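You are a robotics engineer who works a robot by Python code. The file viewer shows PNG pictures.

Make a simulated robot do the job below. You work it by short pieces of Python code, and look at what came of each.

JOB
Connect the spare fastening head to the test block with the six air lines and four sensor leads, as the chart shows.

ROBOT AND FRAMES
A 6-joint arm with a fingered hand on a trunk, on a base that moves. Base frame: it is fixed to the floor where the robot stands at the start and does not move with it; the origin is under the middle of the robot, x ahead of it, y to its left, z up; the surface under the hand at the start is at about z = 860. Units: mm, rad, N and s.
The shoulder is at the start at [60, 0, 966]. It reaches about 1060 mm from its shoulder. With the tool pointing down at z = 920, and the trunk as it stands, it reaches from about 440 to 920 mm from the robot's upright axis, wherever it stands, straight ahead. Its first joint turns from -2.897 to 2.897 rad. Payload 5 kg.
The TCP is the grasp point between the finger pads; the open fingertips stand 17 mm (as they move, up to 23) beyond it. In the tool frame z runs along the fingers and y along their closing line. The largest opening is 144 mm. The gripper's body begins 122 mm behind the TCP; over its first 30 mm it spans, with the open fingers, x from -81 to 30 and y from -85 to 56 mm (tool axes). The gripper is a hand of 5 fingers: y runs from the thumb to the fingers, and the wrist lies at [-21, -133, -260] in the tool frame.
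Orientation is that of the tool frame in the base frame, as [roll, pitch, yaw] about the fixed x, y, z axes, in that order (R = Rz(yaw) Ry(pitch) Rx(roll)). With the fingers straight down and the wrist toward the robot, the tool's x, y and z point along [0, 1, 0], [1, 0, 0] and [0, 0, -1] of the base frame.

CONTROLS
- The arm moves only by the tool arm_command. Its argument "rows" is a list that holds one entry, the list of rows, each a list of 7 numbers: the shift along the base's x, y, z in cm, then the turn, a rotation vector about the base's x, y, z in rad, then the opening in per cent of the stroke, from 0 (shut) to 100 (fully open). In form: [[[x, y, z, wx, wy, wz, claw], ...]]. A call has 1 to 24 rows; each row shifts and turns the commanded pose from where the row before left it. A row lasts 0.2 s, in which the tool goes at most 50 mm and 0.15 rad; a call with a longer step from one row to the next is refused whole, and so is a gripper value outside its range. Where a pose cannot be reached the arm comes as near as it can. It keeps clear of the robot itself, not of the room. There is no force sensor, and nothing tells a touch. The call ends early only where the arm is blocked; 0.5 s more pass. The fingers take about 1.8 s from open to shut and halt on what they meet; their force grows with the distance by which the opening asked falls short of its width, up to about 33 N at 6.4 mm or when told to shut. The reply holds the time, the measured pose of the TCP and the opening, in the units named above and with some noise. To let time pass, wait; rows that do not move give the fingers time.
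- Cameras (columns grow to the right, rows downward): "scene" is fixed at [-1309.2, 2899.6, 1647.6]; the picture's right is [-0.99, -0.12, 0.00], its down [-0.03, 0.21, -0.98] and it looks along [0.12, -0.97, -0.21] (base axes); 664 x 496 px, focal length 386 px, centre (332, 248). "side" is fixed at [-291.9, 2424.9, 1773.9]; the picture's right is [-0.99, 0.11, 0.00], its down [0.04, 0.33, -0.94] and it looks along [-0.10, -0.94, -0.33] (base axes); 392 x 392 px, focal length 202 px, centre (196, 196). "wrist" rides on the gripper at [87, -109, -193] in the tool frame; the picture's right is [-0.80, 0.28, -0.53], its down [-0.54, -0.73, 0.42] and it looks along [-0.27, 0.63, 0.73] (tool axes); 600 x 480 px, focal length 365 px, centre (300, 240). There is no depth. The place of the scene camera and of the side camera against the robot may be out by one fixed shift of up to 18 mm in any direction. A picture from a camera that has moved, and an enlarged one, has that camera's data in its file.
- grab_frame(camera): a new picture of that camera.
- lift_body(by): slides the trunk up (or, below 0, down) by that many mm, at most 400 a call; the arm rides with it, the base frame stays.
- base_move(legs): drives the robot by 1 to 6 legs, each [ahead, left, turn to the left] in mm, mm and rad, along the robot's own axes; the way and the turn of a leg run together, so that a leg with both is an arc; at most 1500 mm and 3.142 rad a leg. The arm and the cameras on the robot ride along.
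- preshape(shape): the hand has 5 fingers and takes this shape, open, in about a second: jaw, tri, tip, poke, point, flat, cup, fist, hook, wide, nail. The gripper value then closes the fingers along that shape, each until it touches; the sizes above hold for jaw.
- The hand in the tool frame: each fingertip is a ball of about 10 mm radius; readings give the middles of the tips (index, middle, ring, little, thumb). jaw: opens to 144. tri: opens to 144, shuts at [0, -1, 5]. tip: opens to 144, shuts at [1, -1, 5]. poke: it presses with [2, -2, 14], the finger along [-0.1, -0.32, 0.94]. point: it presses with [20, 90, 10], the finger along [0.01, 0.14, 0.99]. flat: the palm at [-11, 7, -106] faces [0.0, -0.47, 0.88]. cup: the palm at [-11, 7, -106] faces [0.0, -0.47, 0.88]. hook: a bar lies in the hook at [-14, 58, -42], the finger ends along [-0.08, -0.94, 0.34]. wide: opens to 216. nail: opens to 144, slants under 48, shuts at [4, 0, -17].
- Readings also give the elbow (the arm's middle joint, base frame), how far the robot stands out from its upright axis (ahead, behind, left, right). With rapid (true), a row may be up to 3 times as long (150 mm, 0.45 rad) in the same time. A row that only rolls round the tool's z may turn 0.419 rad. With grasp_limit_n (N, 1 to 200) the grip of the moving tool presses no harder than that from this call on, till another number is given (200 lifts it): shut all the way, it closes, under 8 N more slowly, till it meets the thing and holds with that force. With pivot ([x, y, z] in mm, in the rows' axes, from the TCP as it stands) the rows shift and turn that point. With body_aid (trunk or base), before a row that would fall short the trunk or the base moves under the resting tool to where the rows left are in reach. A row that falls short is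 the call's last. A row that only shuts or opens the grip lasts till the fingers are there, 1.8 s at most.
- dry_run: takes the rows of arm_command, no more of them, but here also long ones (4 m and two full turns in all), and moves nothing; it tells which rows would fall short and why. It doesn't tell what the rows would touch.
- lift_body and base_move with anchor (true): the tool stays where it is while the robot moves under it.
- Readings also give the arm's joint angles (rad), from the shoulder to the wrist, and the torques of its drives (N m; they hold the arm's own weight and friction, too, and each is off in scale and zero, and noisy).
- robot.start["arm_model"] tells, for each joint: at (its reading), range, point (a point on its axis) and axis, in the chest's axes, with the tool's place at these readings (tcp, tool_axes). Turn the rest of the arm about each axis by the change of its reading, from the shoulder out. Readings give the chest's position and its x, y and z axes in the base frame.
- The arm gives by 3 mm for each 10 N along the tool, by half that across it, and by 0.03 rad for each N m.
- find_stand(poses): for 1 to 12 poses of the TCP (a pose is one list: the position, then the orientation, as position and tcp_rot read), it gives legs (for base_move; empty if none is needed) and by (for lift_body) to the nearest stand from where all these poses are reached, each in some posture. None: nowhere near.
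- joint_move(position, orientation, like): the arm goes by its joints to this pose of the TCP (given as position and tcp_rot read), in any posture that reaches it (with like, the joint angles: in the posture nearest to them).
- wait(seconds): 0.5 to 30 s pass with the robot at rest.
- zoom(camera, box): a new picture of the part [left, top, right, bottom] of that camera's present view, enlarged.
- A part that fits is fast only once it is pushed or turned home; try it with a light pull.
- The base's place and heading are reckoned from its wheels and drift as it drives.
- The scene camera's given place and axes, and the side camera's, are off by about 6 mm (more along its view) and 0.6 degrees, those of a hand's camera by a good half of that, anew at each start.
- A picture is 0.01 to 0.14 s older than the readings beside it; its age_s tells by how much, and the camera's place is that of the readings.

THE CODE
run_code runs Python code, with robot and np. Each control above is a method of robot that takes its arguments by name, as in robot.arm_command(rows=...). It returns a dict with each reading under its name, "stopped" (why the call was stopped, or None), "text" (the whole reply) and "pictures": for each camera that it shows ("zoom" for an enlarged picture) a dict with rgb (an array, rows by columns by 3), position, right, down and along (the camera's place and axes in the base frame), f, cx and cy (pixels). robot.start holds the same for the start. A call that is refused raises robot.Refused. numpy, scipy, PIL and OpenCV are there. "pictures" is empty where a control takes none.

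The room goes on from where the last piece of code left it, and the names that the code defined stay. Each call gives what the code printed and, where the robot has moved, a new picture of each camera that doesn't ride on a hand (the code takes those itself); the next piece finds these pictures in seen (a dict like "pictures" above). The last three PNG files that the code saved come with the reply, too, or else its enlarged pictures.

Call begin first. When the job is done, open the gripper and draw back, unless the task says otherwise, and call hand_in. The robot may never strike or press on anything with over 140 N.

Request:
begin()

```text
The code runs in /workdir/runs/start0.
time_s: 0.0
position: [527.6, 160.7, 1094.6]
tcp_rot: [3.141, 0.0, 1.573]
width: 143.6
shape: jaw
fingertips: [[9.2, 81.1, 5.3], [-16.4, 81.5, 6.2], [-39.0, 82.9, -0.2], [-60.9, 80.1, -26.4], [0.9, -83.7, 3.1]]
joint angles: [-0.394, -0.248, 0.0, 1.824, -0.593, 1.147, 0.169]
joint torques: [-0.09, -19.85, 0.96, -17.48, -0.77, -2.99, 0.14]
elbow: [13.6, -17.8, 1318.2]
trunk travel left (down, up): [-375.0, 215.0]
robot x, y, heading: [-0.6, 1.4, 0.001]
stands out: [635.0, 319.0, 319.0, 319.0]
chest position: [-0.1, -0.4, 966.7]
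chest axes: [[1.0, 0.0, -0.0004], [0.0, 1.0, -0.0007], [0.0004, 0.0007, 1.0]]
at 0 s; pictures: scene, side
```

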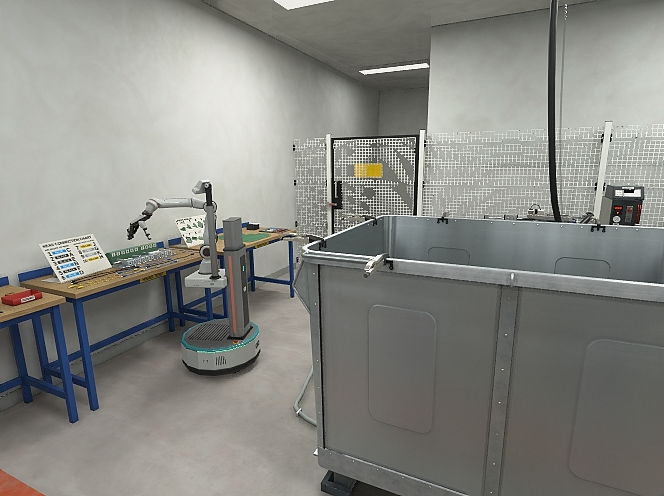

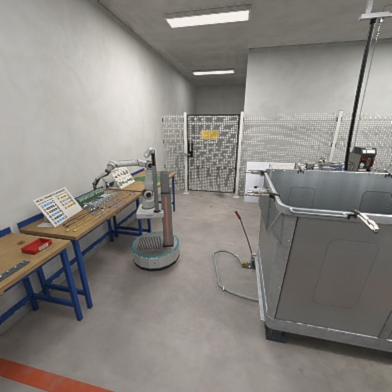

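```python
from PIL import Image
import json
print({k:v for k,v in robot.start.items() if k not in('pictures','text')})
def save(p,name,scale=1):
    im=Image.fromarray(p['rgb'].astype(np.uint8))
    if scale!=1: im=im.resize((int(im.width*scale),int(im.height*scale)),Image.LANCZOS)
    im.save(name)
r=robot.grab_frame(camera='wrist'); print(r['text'])
w=r['pictures']['wrist']; save(w,'w.png',2)
r=robot.zoom(camera='scene',box=[30,200,210,320]); save(r['pictures']['zoom'],'z1.png')
r=robot.zoom(camera='scene',box=[35,225,120,290]); save(r['pictures']['zoom'],'z2.png')
print({k:v for k,v in w.items() if k!='rgb'})
```

```text
{'stopped': None, 'time_s': 0.0, 'position': [527.6, 160.7, 1094.6], 'tcp_rot': [3.141, 0.0, 1.573], 'width': 143.6, 'shape': 'jaw', 'fingertips': [[9.2, 81.1, 5.3], [-16.4, 81.5, 6.2], [-39.0, 82.9, -0.2], [-60.9, 80.1, -26.4], [0.9, -83.7, 3.1]], 'joint angles': [-0.394, -0.248, 0.0, 1.824, -0.593, 1.147, 0.169], 'joint torques': [-0.09, -19.85, 0.96, -17.48, -0.77, -2.99, 0.14], 'elbow': [13.6, -17.8, 1318.2], 'trunk travel left (down, up)': [-375.0, 215.0], 'robot x, y, heading': [-0.6, 1.4, 0.001], 'stands out': [635.0, 319.0, 319.0, 319.0], 'chest position': [-0.1, -0.4, 966.7], 'chest axes': [[1.0, 0.0, -0.0004], [0.0, 1.0, -0.0007], [0.0004, 0.0007, 1.0]], 'arm_model': {'at': [-0.39375, -0.24836, 0.0, 1.82335, -0.59394, 1.14616, 0.16842], 'range': [[-2.86234, 2.86234], [-1.46608, 2.05949], [0.0, 0.0], [0.03491, 2.56563], [-2.86234, 2.86234], [-2.86234, 2.86234], [-3.00197, 3.00197]], 'point': [[59.7, -0.6, -171.4], [59.6, -0.7, 0.3], [35.5, -10.8, 103.1], [14.2, -19.7, 352.7], [135.6, 30.7, 391.4], [393.2, 137.7, 390.4], [435.3, 137.7, 334.6]], 'axis': [[0.0004, 0.0007, -1.0], [-0.3836, 0.9235, 0.0005], [0.0, 0.0, 0.0], [-0.3836, 0.9235, 0.0005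], [0.9235, 0.3836, -0.0035], [0.185, 0.8542, -0.4859], [0.602, 0.001, -0.7985]], 'slides': [False, False, False, False, False, False, False], 'tcp': [526.6, 159.3, 130.3], 'tool_axes': [[-0.0002, 1.0, 0.001], [1.0, 0.0002, 0.0003], [0.0003, 0.001, -1.0]]}}
taken
{'position': array([ 417.3,  248.3, 1288.5]), 'right': array([ 0.2859, -0.7959,  0.5336]), 'down': array([-0.726 , -0.5433, -0.4216]), 'along': array([ 0.6255, -0.2669, -0.7332]), 'f': 364.9, 'cx': 300.0, 'cy': 240.0, 'age_s': 0.029}
at 0 s; pictures: w.png, z1.png, z2.png
```

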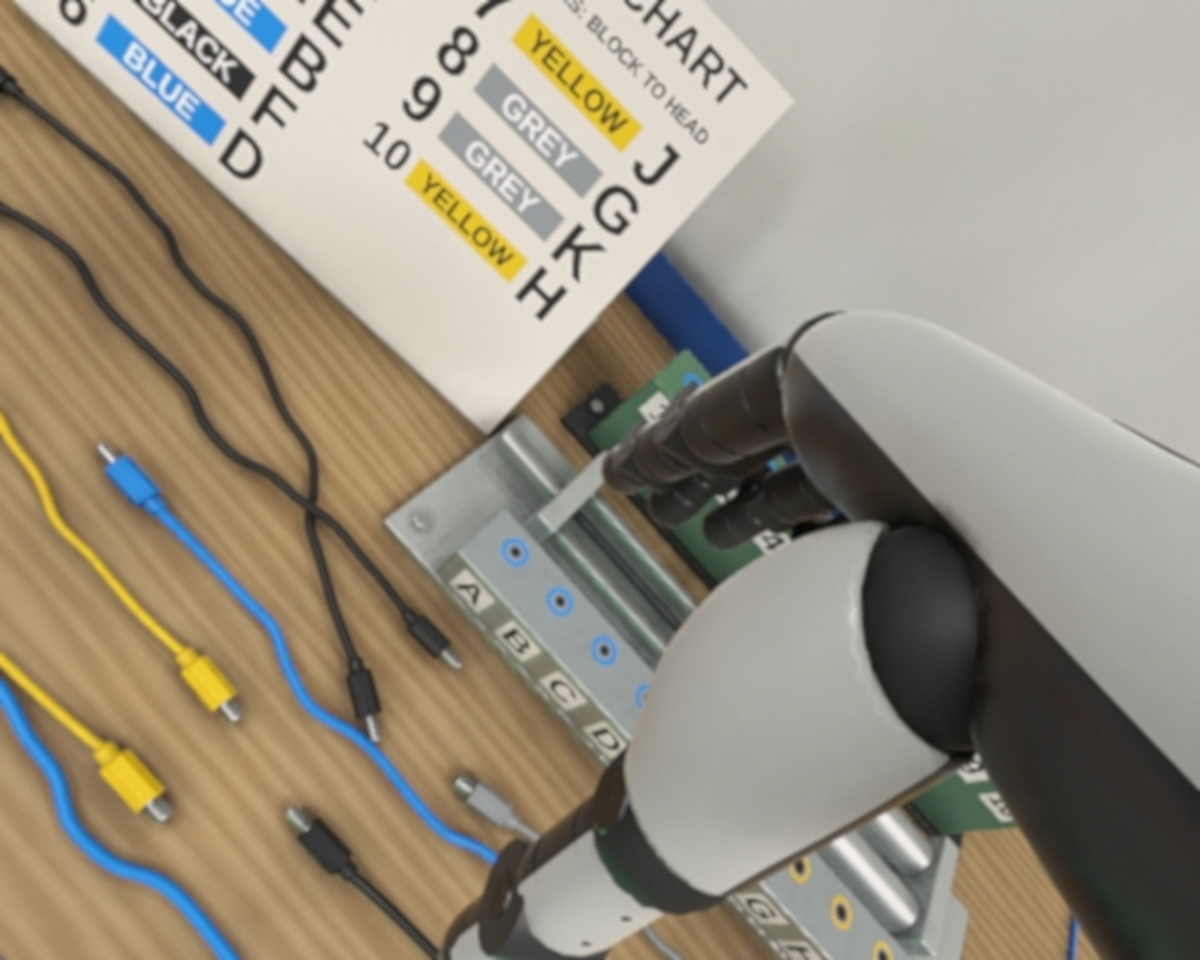

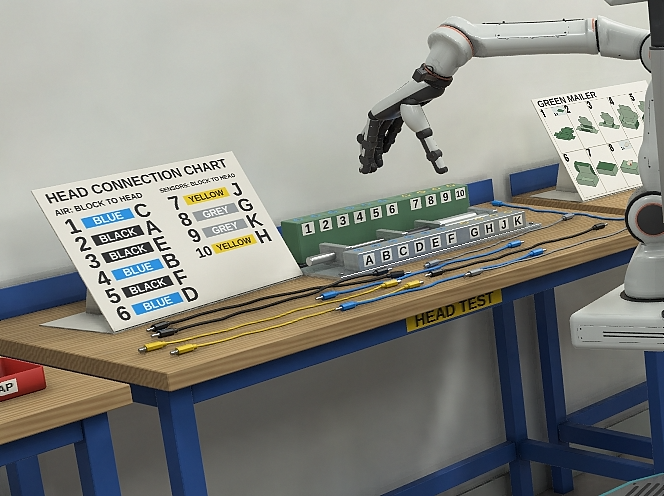

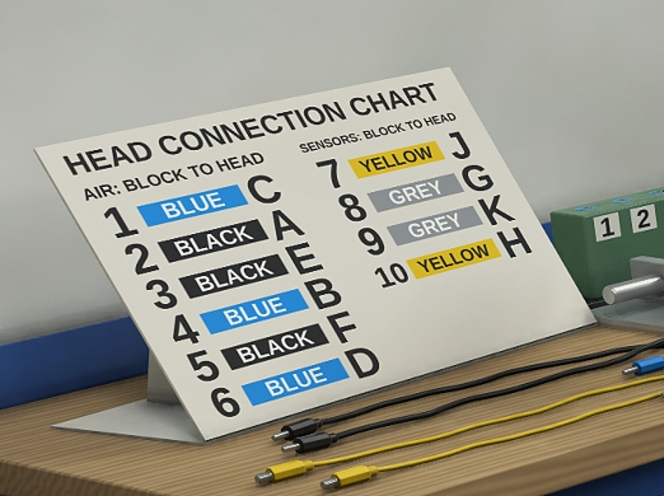

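```python
import cv2
from scipy.spatial.transform import Rotation as Rot
np.set_printoptions(precision=3,suppress=True,linewidth=160)
r=robot.zoom(camera='scene',box=[95,235,185,290]); save(r['pictures']['zoom'],'z1.png',1.5)
r=robot.zoom(camera='side',box=[40,175,150,250]); save(r['pictures']['zoom'],'z2.png',2)
r=robot.zoom(camera='wrist',box=[0,200,300,440]); save(r['pictures']['zoom'],'z3.png',1.5)
print(r.keys()); print({k:v for k,v in r['pictures']['zoom'].items() if k!='rgb'}, r['pictures']['zoom']['rgb'].shape)
print([m for m in dir(robot) if not m.startswith('_')])
```

```text
dict_keys(['stopped', 'text', '2.00 times; it has an f, cx and cy of its own', 'pictures'])
{'position': array([ 417.3,  248.3, 1288.5]), 'right': array([ 0.286, -0.796,  0.534]), 'down': array([-0.726, -0.543, -0.422]), 'along': array([ 0.625, -0.267, -0.733]), 'f': 729.8, 'cx': 600.0, 'cy': 80.0, 'age_s': 0.029} (480, 600, 3)
['Refused', 'start']
at 0 s; pictures: z1.png, z2.png, z3.png
```

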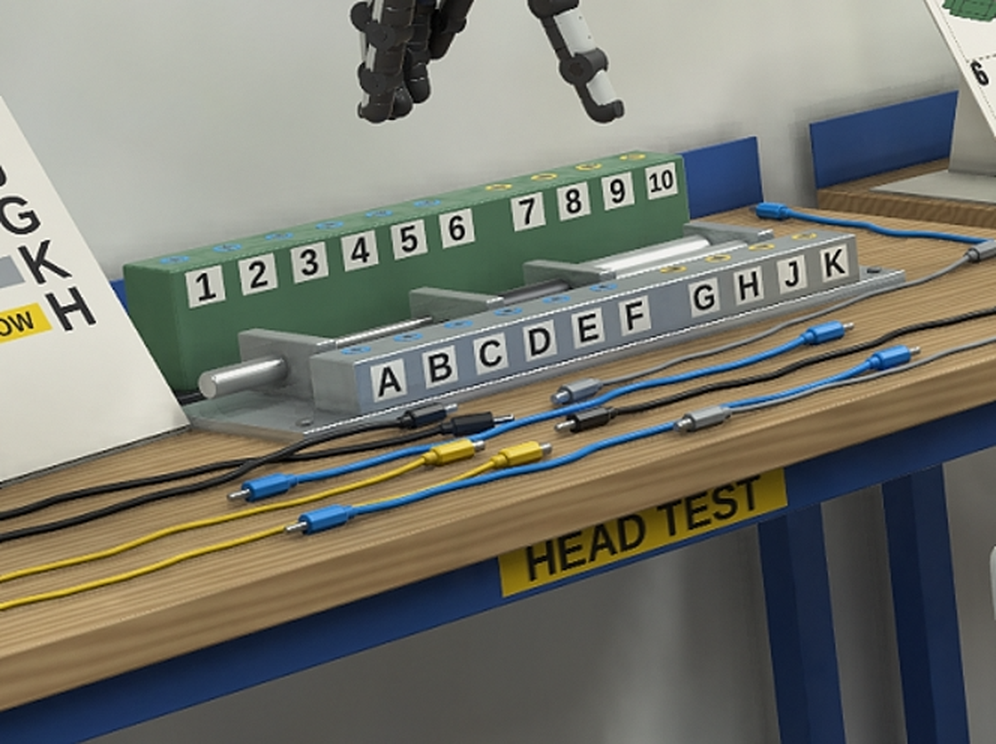

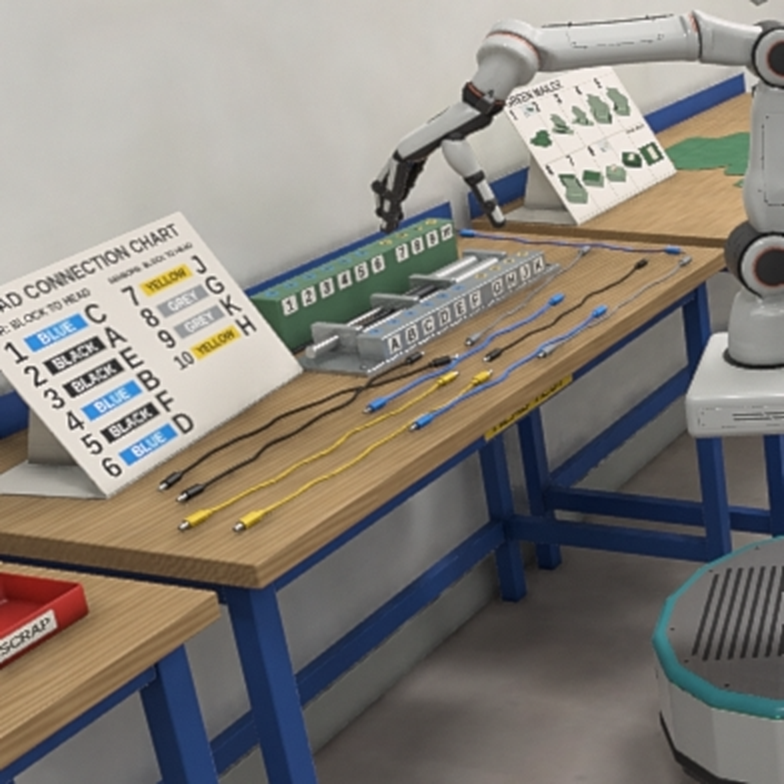

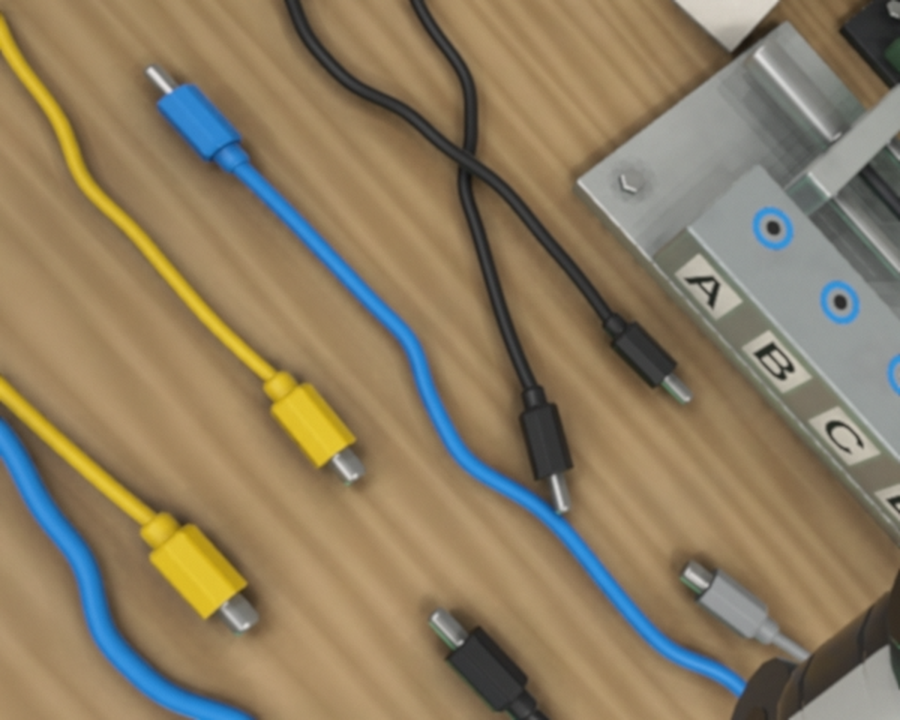

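```python
lib = r'''
import numpy as np, cv2, time, pickle
from PIL import Image
from scipy.spatial.transform import Rotation as Rot
def save(p,name,scale=1):
    a=p['rgb'] if isinstance(p,dict) else p
    im=Image.fromarray(np.asarray(a).astype(np.uint8))
    if scale!=1: im=im.resize((int(im.width*scale),int(im.height*scale)),Image.LANCZOS)
    im.save(name)
def RfromRPY(rpy): return Rot.from_euler('xyz',rpy).as_matrix()
def rpy(R): return Rot.from_matrix(R).as_euler('xyz')
def rv(v): return Rot.from_rotvec(np.array(v,float)).as_matrix()
def logR(R): return Rot.from_matrix(R).as_rotvec()
def unit(v): v=np.array(v,float); return v/np.linalg.norm(v)
def Rx(d): return rv([np.radians(d),0,0])
def Ry(d): return rv([0,np.radians(d),0])
def Rz(d): return rv([0,0,np.radians(d)])
RDOWN=np.array([[0,1,0],[1,0,0],[0,0,-1.]]).T
class S: pass
def upd(r):
    if 'position' in r:
        S.r=r; S.p=np.array(r['position'],float); S.R=RfromRPY(r['tcp_rot']); S.q=np.array(r['joint angles']); S.w=r['width']
        S.chest=np.array(r['chest position']); S.tq=np.array(r['joint torques'])
    if r.get('stopped'): print('STOPPED:',r['stopped'])
    return r
def st():
    print('t',S.r['time_s'],'p',S.p,'rpy',np.array(S.r['tcp_rot']),'w',S.w,'q',S.q,'base',S.r['robot x, y, heading'],'chest',S.chest)
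'''
exec(lib)
upd(robot.start)
for sh in ['tip','nail']:
    r=upd(robot.preshape(shape=sh)); print(sh,r['width'],r['fingertips'])
    for g in [30,10,0]:
        r=upd(robot.arm_command(rows=[[[0,0,0,0,0,0,g]]])); print(g,r['width'],r['fingertips'],r['time_s'],list(r['pictures']))
        if g==10:
            w=robot.grab_frame(camera='wrist')['pictures']['wrist']
            z=robot.zoom(camera='side',box=[85,155,135,205])['pictures']['zoom']
            z2=robot.zoom(camera='scene',box=[115,190,182,240])['pictures']['zoom']
            a=np.hstack([w['rgb'],cv2.resize(z['rgb'],(480,480)),cv2.resize(z2['rgb'],(642,480))])
            save(a,sh+'.png')
print(r['text'])
```

```text
tip 139.9 [[0.1, 76.4, 5.9], [-12.7, -5.2, -60.8], [-35.9, -9.9, -74.5], [-52.4, -12.8, -79.5], [0.9, -83.7, 3.1]]
30 41.7 [[0.8, 30.9, 5.2], [-12.1, -5.2, -66.8], [-36.4, -10.2, -77.5], [-51.4, -11.5, -86.7], [0.7, -33.8, 5.2]] 3.6 []
10 11.2 [[2.0, 14.1, 5.2], [-12.9, -6.6, -68.2], [-34.7, -9.9, -81.0], [-52.4, -10.7, -89.1], [-0.4, -16.0, 3.5]] 5.1 []
0 0.1 [[2.2, 8.1, 5.9], [-12.4, -6.1, -69.9], [-34.8, -9.8, -81.0], [-51.1, -10.7, -90.0], [0.1, -7.1, 4.7]] 6.2 []
nail 130.5 [[0.6, 72.5, 5.7], [-11.5, -6.2, -68.0], [-34.6, -10.1, -79.5], [-52.3, -11.2, -88.4], [1.3, -72.8, 5.3]]
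30 38.5 [[2.9, 27.9, -17.2], [-11.5, -6.3, -68.9], [-36.1, -11.2, -81.2], [-50.5, -10.8, -89.7], [2.0, -30.9, -18.0]] 9.5 []
10 12.8 [[3.6, 17.3, -16.0], [-12.3, -6.3, -66.9], [-34.9, -9.9, -78.7], [-52.6, -11.3, -87.3], [3.5, -17.7, -17.7]] 11.0 []
0 0.0 [[5.1, 6.8, -15.7], [-11.6, -5.2, -67.6], [-35.2, -10.0, -80.4], [-52.1, -11.2, -88.5], [2.9, -9.9, -18.9]] 12.1 []
time_s: 12.1
position: [527.4, 159.6, 1095.9]
tcp_rot: [-3.14, 0.002, 1.573]
width: 0.0
shape: nail
fingertips: [[5.1, 6.8, -15.7], [-11.6, -5.2, -67.6], [-35.2, -10.0, -80.4], [-52.1, -11.2, -88.5], [2.9, -9.9, -18.9]]
joint angles: [-0.393, -0.25, 0.0, 1.824, -0.593, 1.148, 0.166]
joint torques: [-0.63, -20.19, 1.01, -17.38, -0.64, -2.8, 0.23]
elbow: [13.4, -17.5, 1319.5]
joints allow a turn about the tool's z of: [1.745, -2.094]
trunk travel left (down, up): [-375.0, 215.0]
robot x, y, heading: [-0.6, 1.4, 0.001]
stands out: [597.0, 319.0, 319.0, 319.0]
chest position: [-0.1, -0.4, 966.7]
chest axes: [[1.0, 0.0, -0.0004], [0.0, 1.0, -0.0007], [0.0004, 0.0007, 1.0]]
at 12 s; pictures: scene, side, tip.png, nail.png
```

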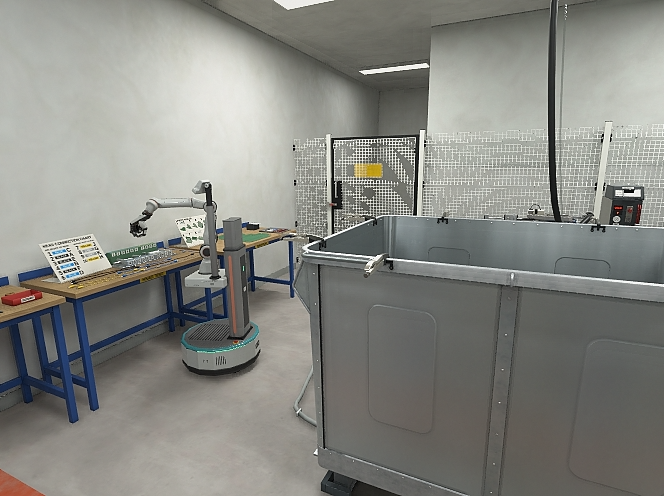

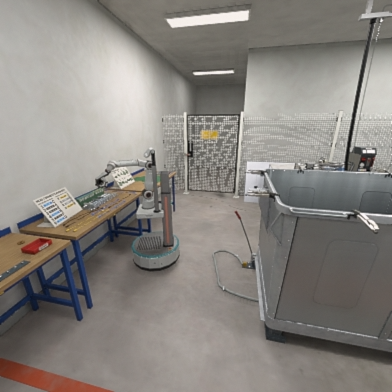

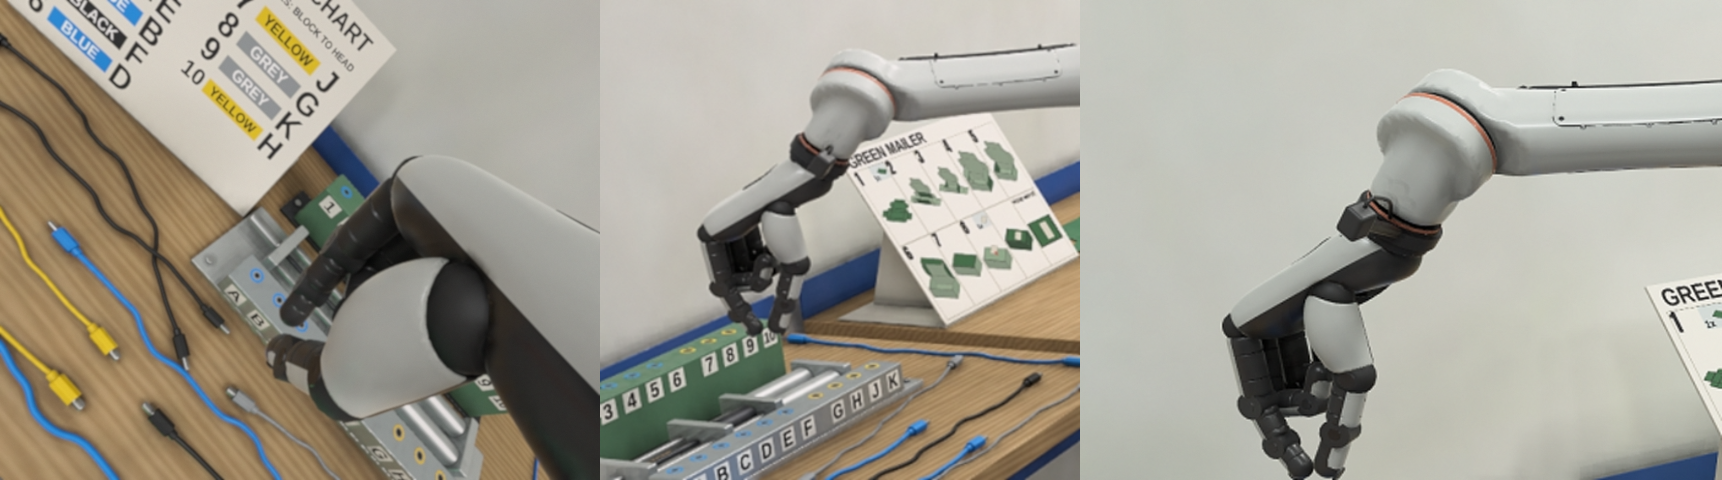

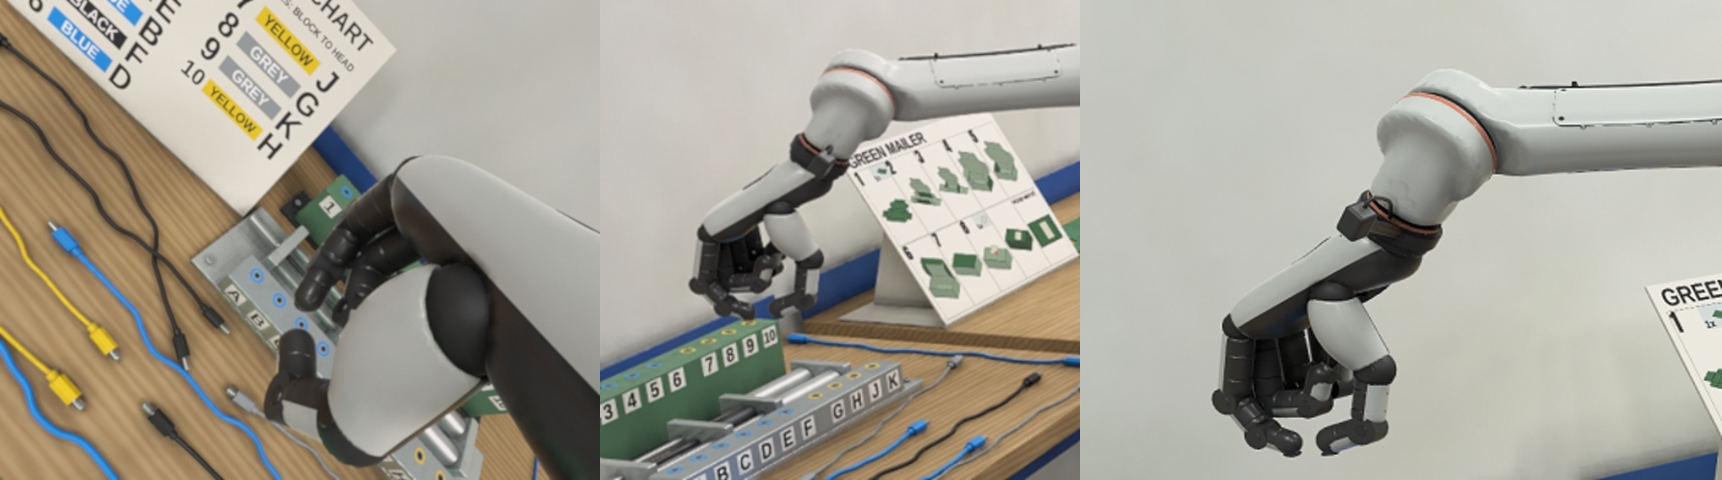

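```python
lib2=r'''
AM=robot.start['arm_model']
AT=np.array(AM['at']); PT=np.array(AM['point']); AX=np.array(AM['axis']); RNG=np.array(AM['range'])
TCP0=np.array(AM['tcp']); TR0=np.array(AM['tool_axes']).T
u_,_,v_=np.linalg.svd(TR0); TR0=u_@v_
JI=[0,1,3,4,5,6]
def fk(q,full=False):
    R=np.eye(3); t=np.zeros(3); pts=[]; axs=[]
    for i in JI:
        a=AX[i]/np.linalg.norm(AX[i])
        pts.append(R@PT[i]+t); axs.append(R@a)
        Ri=rv(a*(q[i]-AT[i])); ti=PT[i]-Ri@PT[i]
        t=R@ti+t; R=R@Ri
    if full: return R@TCP0+t,R@TR0,np.array(pts),np.array(axs)
    return R@TCP0+t,R@TR0
def chestT():
    return S.chest.copy(), np.array(S.r['chest axes']).T
def ik(p,R,q0,ch=None,it=60):
    c,Rc=ch if ch is not None else chestT()
    p=Rc.T@(np.array(p)-c); R=Rc.T@R; q=np.array(q0,float).copy()
    for k in range(it):
        pp,RR,pts,axs=fk(q,True)
        e=np.r_[(p-pp)/300,logR(R@RR.T)]
        if np.linalg.norm(e)<1e-4: break
        J=np.array([np.r_[np.cross(a,pp-o)/300,a] for o,a in zip(pts,axs)]).T
        dq=J.T@np.linalg.solve(J@J.T+1e-4*np.eye(6),e)
        m=np.abs(dq).max()
        if m>0.3: dq*=0.3/m
        q[JI]+=dq
    return q,np.linalg.norm(e)
def margin(q): return min(np.minimum(q-RNG[:,0],RNG[:,1]-q)[JI])
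S.g=getattr(S,'g',0)
def rows_to(p0,R0,p,R,g,v=40,w=0.12,nmin=1):
    d=np.array(p,float)-p0; a=logR(R@R0.T)
    n=int(max(nmin,np.ceil(np.linalg.norm(d)/v),np.ceil(np.linalg.norm(a)/w)))
    return [[*(d/n/10),*(a/n),g] for i in range(n)]
def send(rows,**kw):
    r=None
    for i in range(0,len(rows),24):
        r=upd(robot.arm_command(rows=[[[float(x) for x in row] for row in rows[i:i+24]]],**kw))
        if r.get('stopped'): break
    return r
def move(p=None,R=None,g=None,v=40,w=0.12,**kw):
    if p is None: p=S.p
    if R is None: R=S.R
    if g is not None: S.g=g
    r=send(rows_to(S.p,S.R,p,R,S.g,v,w),**kw)
    S.err=(S.p-p,logR(S.R@R.T))
    return r
def grab():
    return robot.grab_frame(camera='wrist')['pictures']['wrist']
def zoomw(box):
    return robot.zoom(camera='wrist',box=[float(b) for b in box])['pictures']['zoom']
def camR(p): return np.array([p['right'],p['down'],p['along']]).T
'''
exec(lib2)
c,Rc=chestT(); p,R=fk(S.q); print(Rc@p+c,S.p,logR(Rc@R@S.R.T))
w=grab(); 
RTC=S.R.T@camR(w); PTC=S.R.T@(w['position']-S.p); print(RTC,PTC)
# orientation with camera looking straight down
def lookR(along,upish):
    z=unit(along); y=-np.array(upish,float); y=unit(y-z*(y@z)); x=np.cross(y,z)
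    return np.array([x,y,z]).T@RTC.T
for az in [-90,-45,0,45,90]:
    R=lookR([0,0,-1],Rz(az)@[1,0,0])
    for cam in [[600,0,1300],[550,400,1300],[550,-400,1300]]:
        p=np.array(cam)-R@PTC
        q,e=ik(p,R,S.q); print(az,cam,p,q,round(e,4),round(margin(q),2))
```

```text
[ 525.817  158.578 1096.871] [ 527.4  159.6 1095.9] [ 0.002 -0.    -0.002]
[[-0.797 -0.541 -0.269]
 [ 0.282 -0.726  0.627]
 [-0.535  0.424  0.731]] [  88.555 -109.912 -193.303]
-90 [600, 0, 1300] [ 601.829   50.    1065.942] [-0.116 -0.069  0.     1.707 -0.568  1.493  1.867] 0.0 0.86
-90 [550, 400, 1300] [ 551.829  450.    1065.942] [-0.877  0.408  0.     1.116 -0.85   1.849  2.45 ] 0.0 0.55
-90 [550, -400, 1300] [ 551.829 -350.    1065.942] [ 0.754  0.178  0.     1.425 -0.336  1.523  0.942] 0.0001 1.14
-45 [600, 0, 1300] [ 565.937   36.649 1065.942] [ 0.111 -0.069  0.     1.707 -0.29   1.502  0.798] 0.0 0.86
-45 [550, 400, 1300] [ 515.937  436.649 1065.942] [-0.756  0.182  0.     1.42  -0.538  1.517  1.702] 0.0 1.15
-45 [550, -400, 1300] [ 515.937 -363.351 1065.942] [ 0.875  0.404  0.     1.123 -0.325  1.865 -0.093] 0.0 1.0
0 [600, 0, 1300] [ 550.       1.829 1065.942] [ 0.231  0.158  0.     1.45  -0.29   1.81  -0.225] 0.0 1.05
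0 [550, 400, 1300] [ 500.     401.829 1065.942] [-0.571  0.219  0.     1.374 -0.299  1.58   0.669] 0.0 1.19
0 [550, -400, 1300] [ 500.    -398.171 1065.942] [ 0.863  0.963  0.     0.206 -1.137  2.99  -1.568] 0.0119 -0.13
45 [600, 0, 1300] [ 563.351  -34.063 1065.942] [ 0.194  0.466  0.     1.032 -0.582  2.262 -1.172] 0.0 0.6
45 [550, 400, 1300] [ 513.351  365.937 1065.942] [-0.486  0.502  0.     0.979 -0.387  2.009 -0.356] 0.0 0.85
45 [550, -400, 1300] [ 513.351 -434.063 1065.942] [ 0.756  0.913  0.     0.345 -2.337  3.858 -3.355] 0.4344 -1.0
90 [600, 0, 1300] [ 598.171  -50.    1065.942] [ 0.071  0.749  0.     0.584 -1.271  2.931 -2.384] 0.0 -0.07
90 [550, 400, 1300] [ 548.171  350.    1065.942] [-0.523  0.968  0.     0.213 -0.77   2.636 -1.37 ] 0.1873 0.18
90 [550, -400, 1300] [ 548.171 -450.    1065.942] [ 0.64   0.925  0.     0.333 -0.755  2.427 -2.336] 0.4719 0.3
at 12 s; pictures: none, as the robot has not moved
```

```python
upd(robot.preshape(shape='tip')); S.g=10; move(g=10)
SV=[]
def look(cam,along=(0,0,-1),az=-90):
    R=lookR(along,Rz(az)@[1,0,0]); p=np.array(cam,float)-R@PTC
    q,e=ik(p,R,S.q)
    assert e<1e-3 and margin(q)>0.03,(q,e)
    move(p,R); robot.wait(seconds=0.5)
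    w=grab(); w['p']=S.p.copy(); w['R']=S.R.copy(); w['q']=S.q.copy()
    return w
for cam,az in [([520,160,1330],-70),([500,420,1330],-70),([520,-100,1330],-90),([500,-380,1330],-90)]:
    w=look(cam,az=az); SV.append(w); print(S.err); st()
a=np.vstack([np.hstack([SV[0]['rgb'],SV[1]['rgb']]),np.hstack([SV[2]['rgb'],SV[3]['rgb']])]); save(a,'a.png',1.5)
```

```text
(array([-0.817,  0.19 , -0.642]), array([-0.004,  0.004, -0.006]))
t 19.7 p [ 503.8  207.8 1095.3] rpy [-2.438 -0.27  -0.252] w 15.7 q [-0.464 -0.213  0.     1.772 -0.613  1.602  1.819] base [-0.6, 1.4, 0.001] chest [ -0.1  -0.3 966.7]
(array([ 1.183, -1.01 ,  1.058]), array([ 0.003, -0.002, -0.   ]))
t 22.3 p [ 485.8  466.6 1097. ] rpy [-2.429 -0.273 -0.249] w 16.0 q [-0.93   0.23   0.     1.281 -0.77   1.761  2.201] base [-0.6, 1.4, 0.001] chest [ -0.2   1.6 967.1]
(array([0.071, 1.1  , 1.058]), array([ 0.001, -0.004,  0.009]))
t 25.9 p [ 521.9  -48.9 1097. ] rpy [-2.429 -0.275 -0.589] w 16.0 q [ 0.152 -0.291  0.     1.841 -0.517  1.567  1.543] base [-0.6, 1.4, 0.001] chest [  0.2   1.3 967.3]
(array([ 1.471,  2.5  , -1.842]), array([-0.004,  0.   , -0.008]))
t 29.2 p [ 503.3 -327.5 1094.1] rpy [-2.436 -0.274 -0.604] w 16.0 q [ 0.792  0.033  0.     1.522 -0.356  1.585  0.89 ] base [-0.6, 1.4, 0.001] chest [  1.6  -0.9 965.5]
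at 30 s; pictures: scene, side, a.png
```

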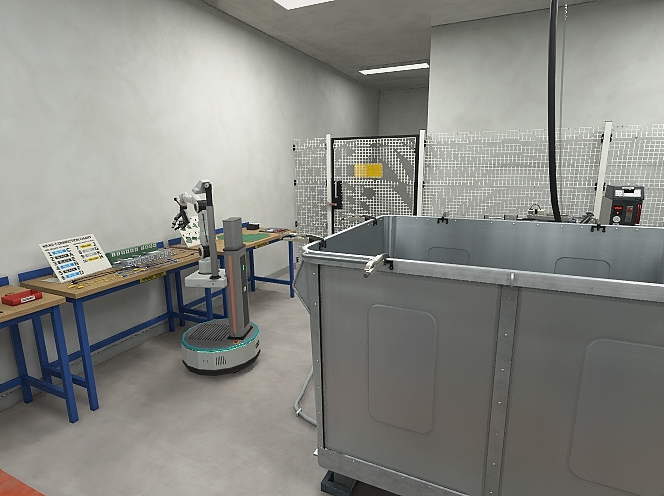

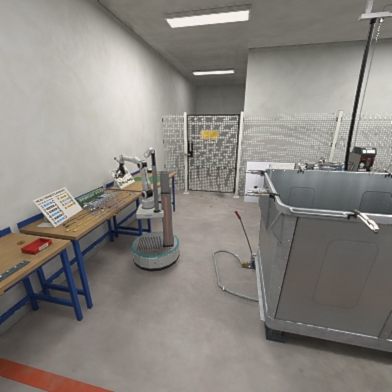

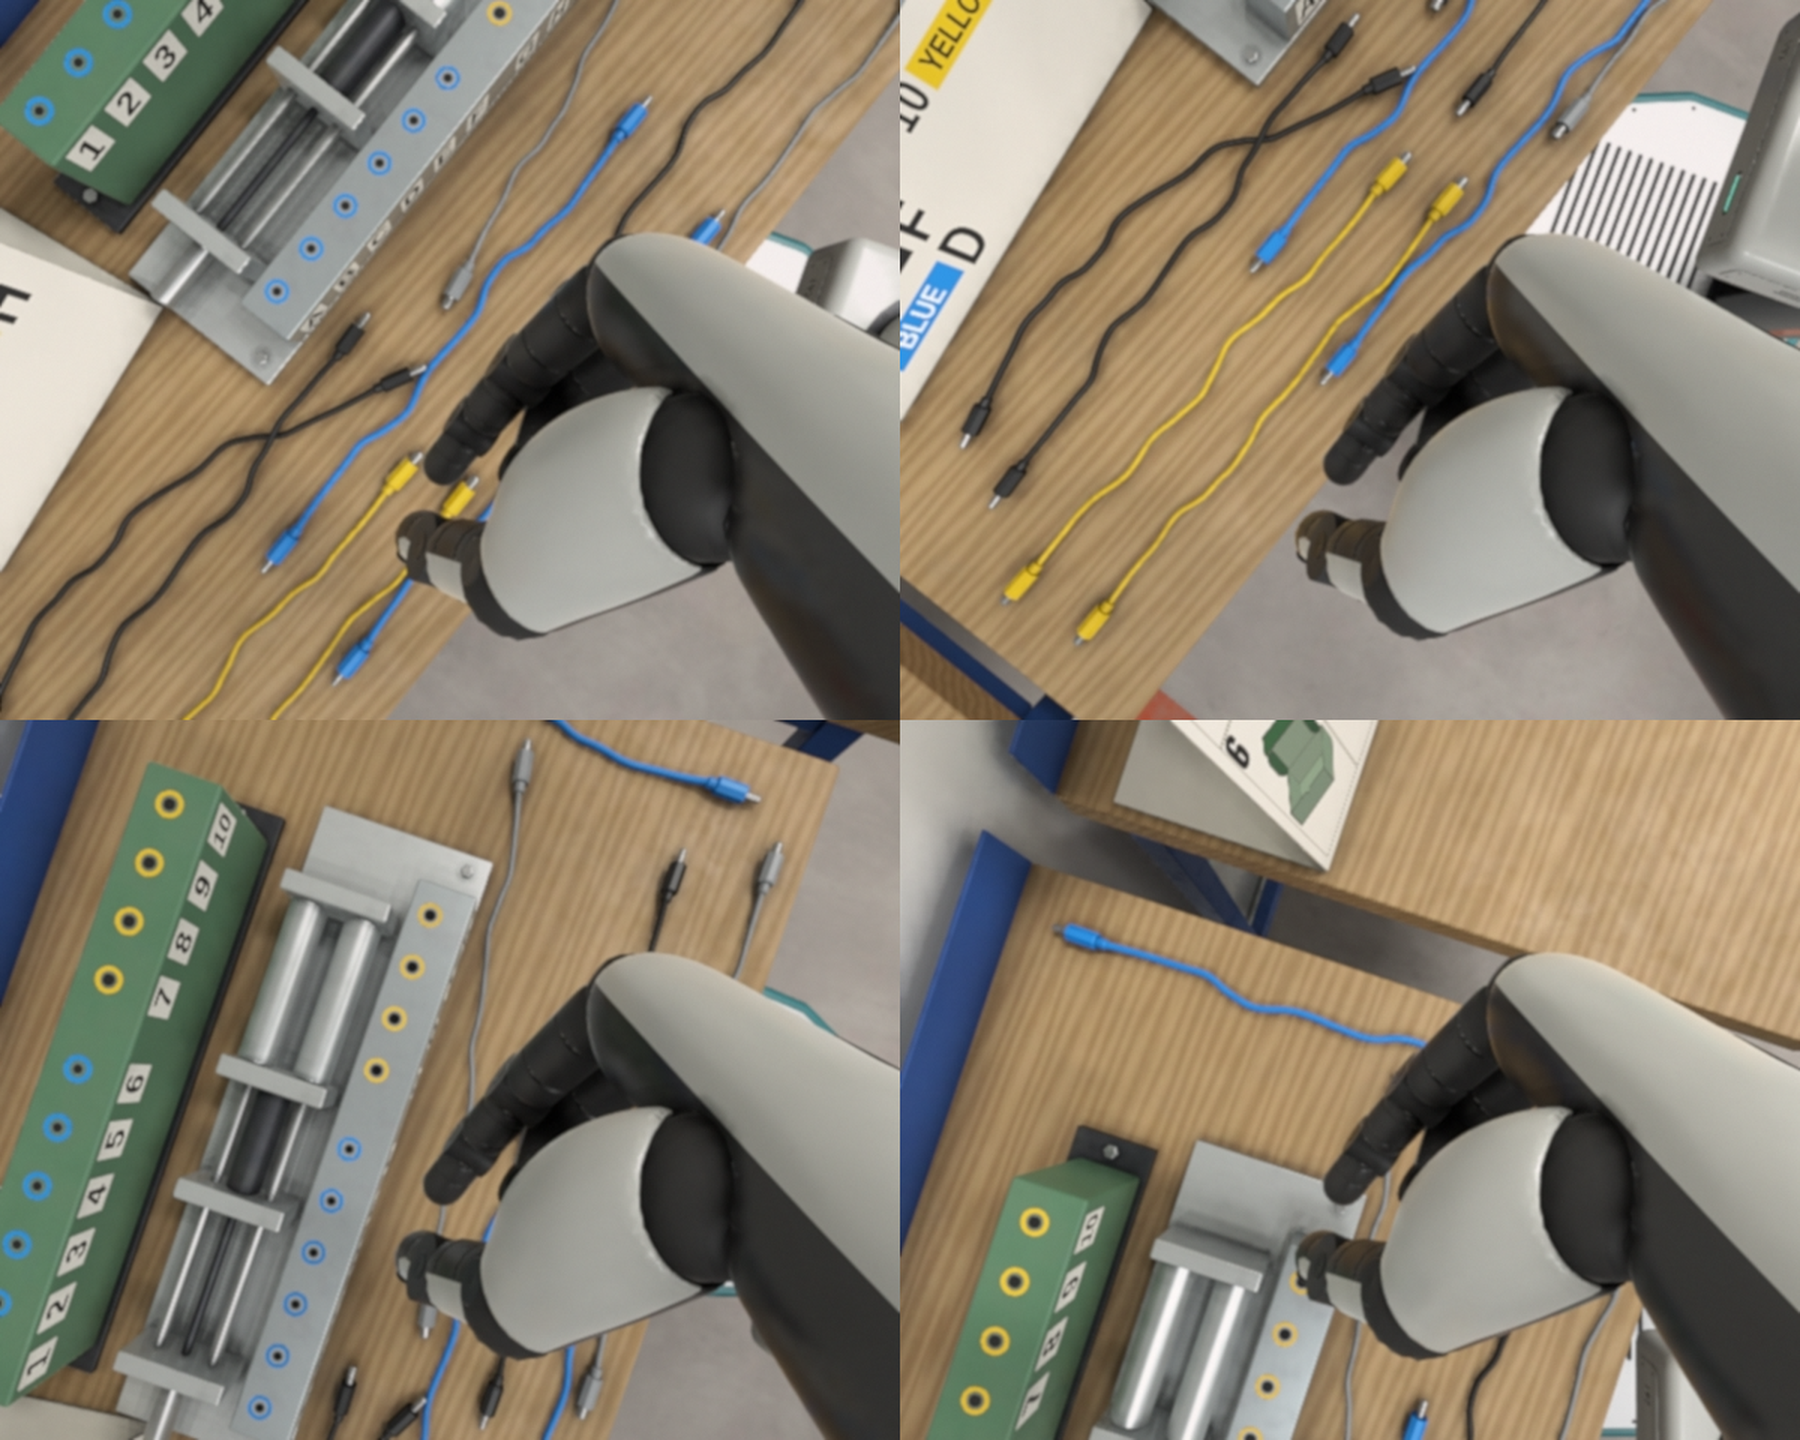

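```python
def ray(w,uv):
    d=camR(w)@np.array([(uv[0]-w['cx'])/w['f'],(uv[1]-w['cy'])/w['f'],1.]); return w['position'],unit(d)
def tri(rays):
    A=np.zeros((3,3)); b=np.zeros(3)
    for o,d in rays:
        M=np.eye(3)-np.outer(d,d); A+=M; b+=M@o
    x=np.linalg.solve(A,b); return x,[round(float(np.linalg.norm(np.cross(x-o,d))),1) for o,d in rays]
def proj(w,P):
    c=(np.atleast_2d(P)-w['position'])@camR(w); return np.c_[c[:,0]/c[:,2]*w['f']+w['cx'],c[:,1]/c[:,2]*w['f']+w['cy']]
def onz(w,uv,z):
    o,d=ray(w,uv); return o+d*(z-o[2])/d[2]
for n,a,b in [('A',(0,277,291),(2,259,688)),('F',(0,447,77),(2,349,429)),('K',(2,430,195),(3,397,560)),('J',(2,412,246),(3,385,614)),('3',(0,117,14),(2,16,524)),('10',(2,169,84),(3,134,502)),('7',(2,108,259),(3,75,680)),('corner',(0,268,383),(1,358,84)),('bluetip',(0,264,571),(1,352,270))]:
    print(n,tri([ray(SV[i],(u/1.5,v/1.5)) for i,u,v in (a,b)]))
```

```text
A (array([662.315, 155.025, 911.7  ]), [2.5, 2.5])
F (array([595.739, -43.329, 911.414]), [1.8, 1.8])
K (array([ 539.297, -224.021,  907.99 ]), [2.1, 2.1])
J (array([ 550.561, -183.884,  910.428]), [0.0, 0.0])
3 (array([811.394,  16.556, 960.046]), [2.1, 2.1])
10 (array([ 713.193, -282.773,  959.284]), [0.4, 0.4])
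7 (array([ 753.223, -163.426,  959.93 ]), [0.2, 0.2])
corner (array([654.113, 229.431, 868.229]), [0.8, 0.8])
bluetip (array([603.798, 378.102, 869.324]), [0.2, 0.2])
at 30 s; pictures: none, as the robot has not moved
```

```python
def lookat(tgt,dist,tilt,tdir,az):
    # camera tilted by tilt deg, looking toward horizontal direction tdir
    al=unit(np.sin(np.radians(tilt))*(Rz(tdir)@[1,0,0])+np.array([0,0,-np.cos(np.radians(tilt))]))
    return np.array(tgt,float)-al*dist,al,az
plan=[lookat([560,-200,910],380,0,0,-100),lookat([620,-150,910],370,20,0,-60),lookat([650,-180,910],370,20,0,-20),
      lookat([650,-100,910],370,25,-60,-60),lookat([620,-50,910],360,10,0,-120),lookat([650,0,910],370,25,0,-90),
      lookat([680,0,910],370,25,10,0),lookat([680,50,910],370,30,-70,-100),lookat([680,60,910],360,10,0,-50),lookat([650,100,910],370,25,60,-30),
      lookat([660,-60,910],380,30,40,20),lookat([640,-100,910],450,5,0,-80)]
q=S.q
for cam,al,az in plan:
    R=lookR(al,Rz(az)@[1,0,0]); p=cam-R@PTC; q,e=ik(p,R,q); print(p,q,round(e,4),round(margin(q),2))
```

```text
[ 570.483 -151.077 1055.942] [ 0.321 -0.107  0.     1.767 -0.476  1.432  1.617] 0.0 0.8
[ 552.61  -105.179 1030.139] [ 0.49  -0.289  0.     2.123  0.192  0.938  0.69 ] 0.0 0.44
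[ 560.312 -160.236 1022.023] [ 0.631  0.027  0.     1.78   0.199  1.267 -0.267] 0.0 0.79
[ 600.2    -10.086 1012.074] [-0.077 -0.182  0.     2.006 -0.728  1.024  1.594] 0.0 0.56
[ 624.034   -7.438 1038.596] [-0.124 -0.092  0.     1.848 -0.646  1.268  2.566] 0.0 0.44
[ 594.206   50.    1033.978] [-0.159 -0.358  0.     2.229 -0.537  0.72   2.372] 0.0 0.34
[ 577.957   -6.474 1012.611] [ 0.337 -0.038  0.     1.884  0.289  1.142 -0.359] 0.0 0.68
[ 672.223  156.909 1007.435] [-0.59   0.298  0.     1.576 -1.276  1.626  2.667] 0.0 0.33
[ 628.152   99.708 1028.743] [-0.057 -0.047  0.     1.82  -0.215  1.085  1.191] 0.0 0.75
[ 578.801   76.681 1033.978] [ 0.271 -0.045  0.     1.941  0.4    1.251  0.201] 0.0 0.62
[ 560.455 -116.039 1013.696] [ 0.615  0.265  0.     1.578  0.247  1.675 -1.065] 0.0 0.99
[ 614.356  -50.437 1124.523] [ 0.169 -0.076  0.     1.596 -0.426  1.492  1.384] 0.0 0.97
at 30 s; pictures: none, as the robot has not moved
```

```python
CV=[]
for cam,al,az in plan:
    w=look(cam,al,az); 
    r=upd(robot.wait(seconds=0.5)); w=grab(); w['p']=S.p.copy(); w['R']=S.R.copy(); w['q']=S.q.copy(); w['chest']=chestT(); CV.append(w)
    print(S.err[0],S.err[1],S.R.T@(w['position']-S.p),logR(RTC.T@S.R.T@camR(w)))
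a=np.vstack([np.hstack([CV[i*4+j]['rgb'] for j in range(4)]) for i in range(3)]); save(a,'a.png',0.8)
```

```text
[-0.583 -0.623  0.458] [0.003 0.003 0.001] [  85.51  -109.345 -192.438] [-0.001 -0.002 -0.   ]
[-0.61  -1.321  1.461] [ 0.005 -0.005 -0.002] [  88.292 -110.918 -192.295] [ 0.001 -0.002 -0.003]
[0.888 0.336 0.277] [ 0.     0.001 -0.001] [  88.393 -111.033 -192.586] [ 0.002 -0.001 -0.003]
[-0.8    0.086 -0.474] [ 0.002 -0.002  0.005] [  87.842 -110.743 -194.653] [-0.001 -0.002 -0.002]
[ 1.266 -0.962  1.104] [-0.     0.007 -0.008] [  88.032 -110.198 -192.784] [ 0.002 -0.001 -0.001]
[-0.606  0.3    0.922] [ 0.    -0.008 -0.001] [  86.365 -108.273 -192.773] [ 0.    -0.003 -0.002]
[ 0.443 -0.326 -0.511] [-0.004  0.002 -0.001] [  87.356 -110.289 -193.984] [ 0.     0.    -0.001]
[ 0.577  0.091 -0.135] [0.001 0.002 0.006] [  86.319 -109.465 -193.39 ] [ 0.     0.    -0.001]
[-2.652 -0.608  0.057] [ 0.002 -0.003 -0.002] [  86.855 -109.892 -192.409] [-0.    -0.002 -0.005]
[ 0.599  1.019 -0.478] [0.004 0.001 0.006] [  86.846 -109.488 -192.839] [-0.001 -0.002 -0.001]
[ 0.245 -0.061 -0.096] [ 0.002 -0.    -0.004] [  89.301 -110.512 -193.001] [ 0.001  0.    -0.001]
[0.144 1.337 1.277] [-0.003  0.004 -0.009] [  85.919 -108.67  -193.368] [-0.001 -0.002 -0.001]
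at 70 s; pictures: scene, side, a.png
```

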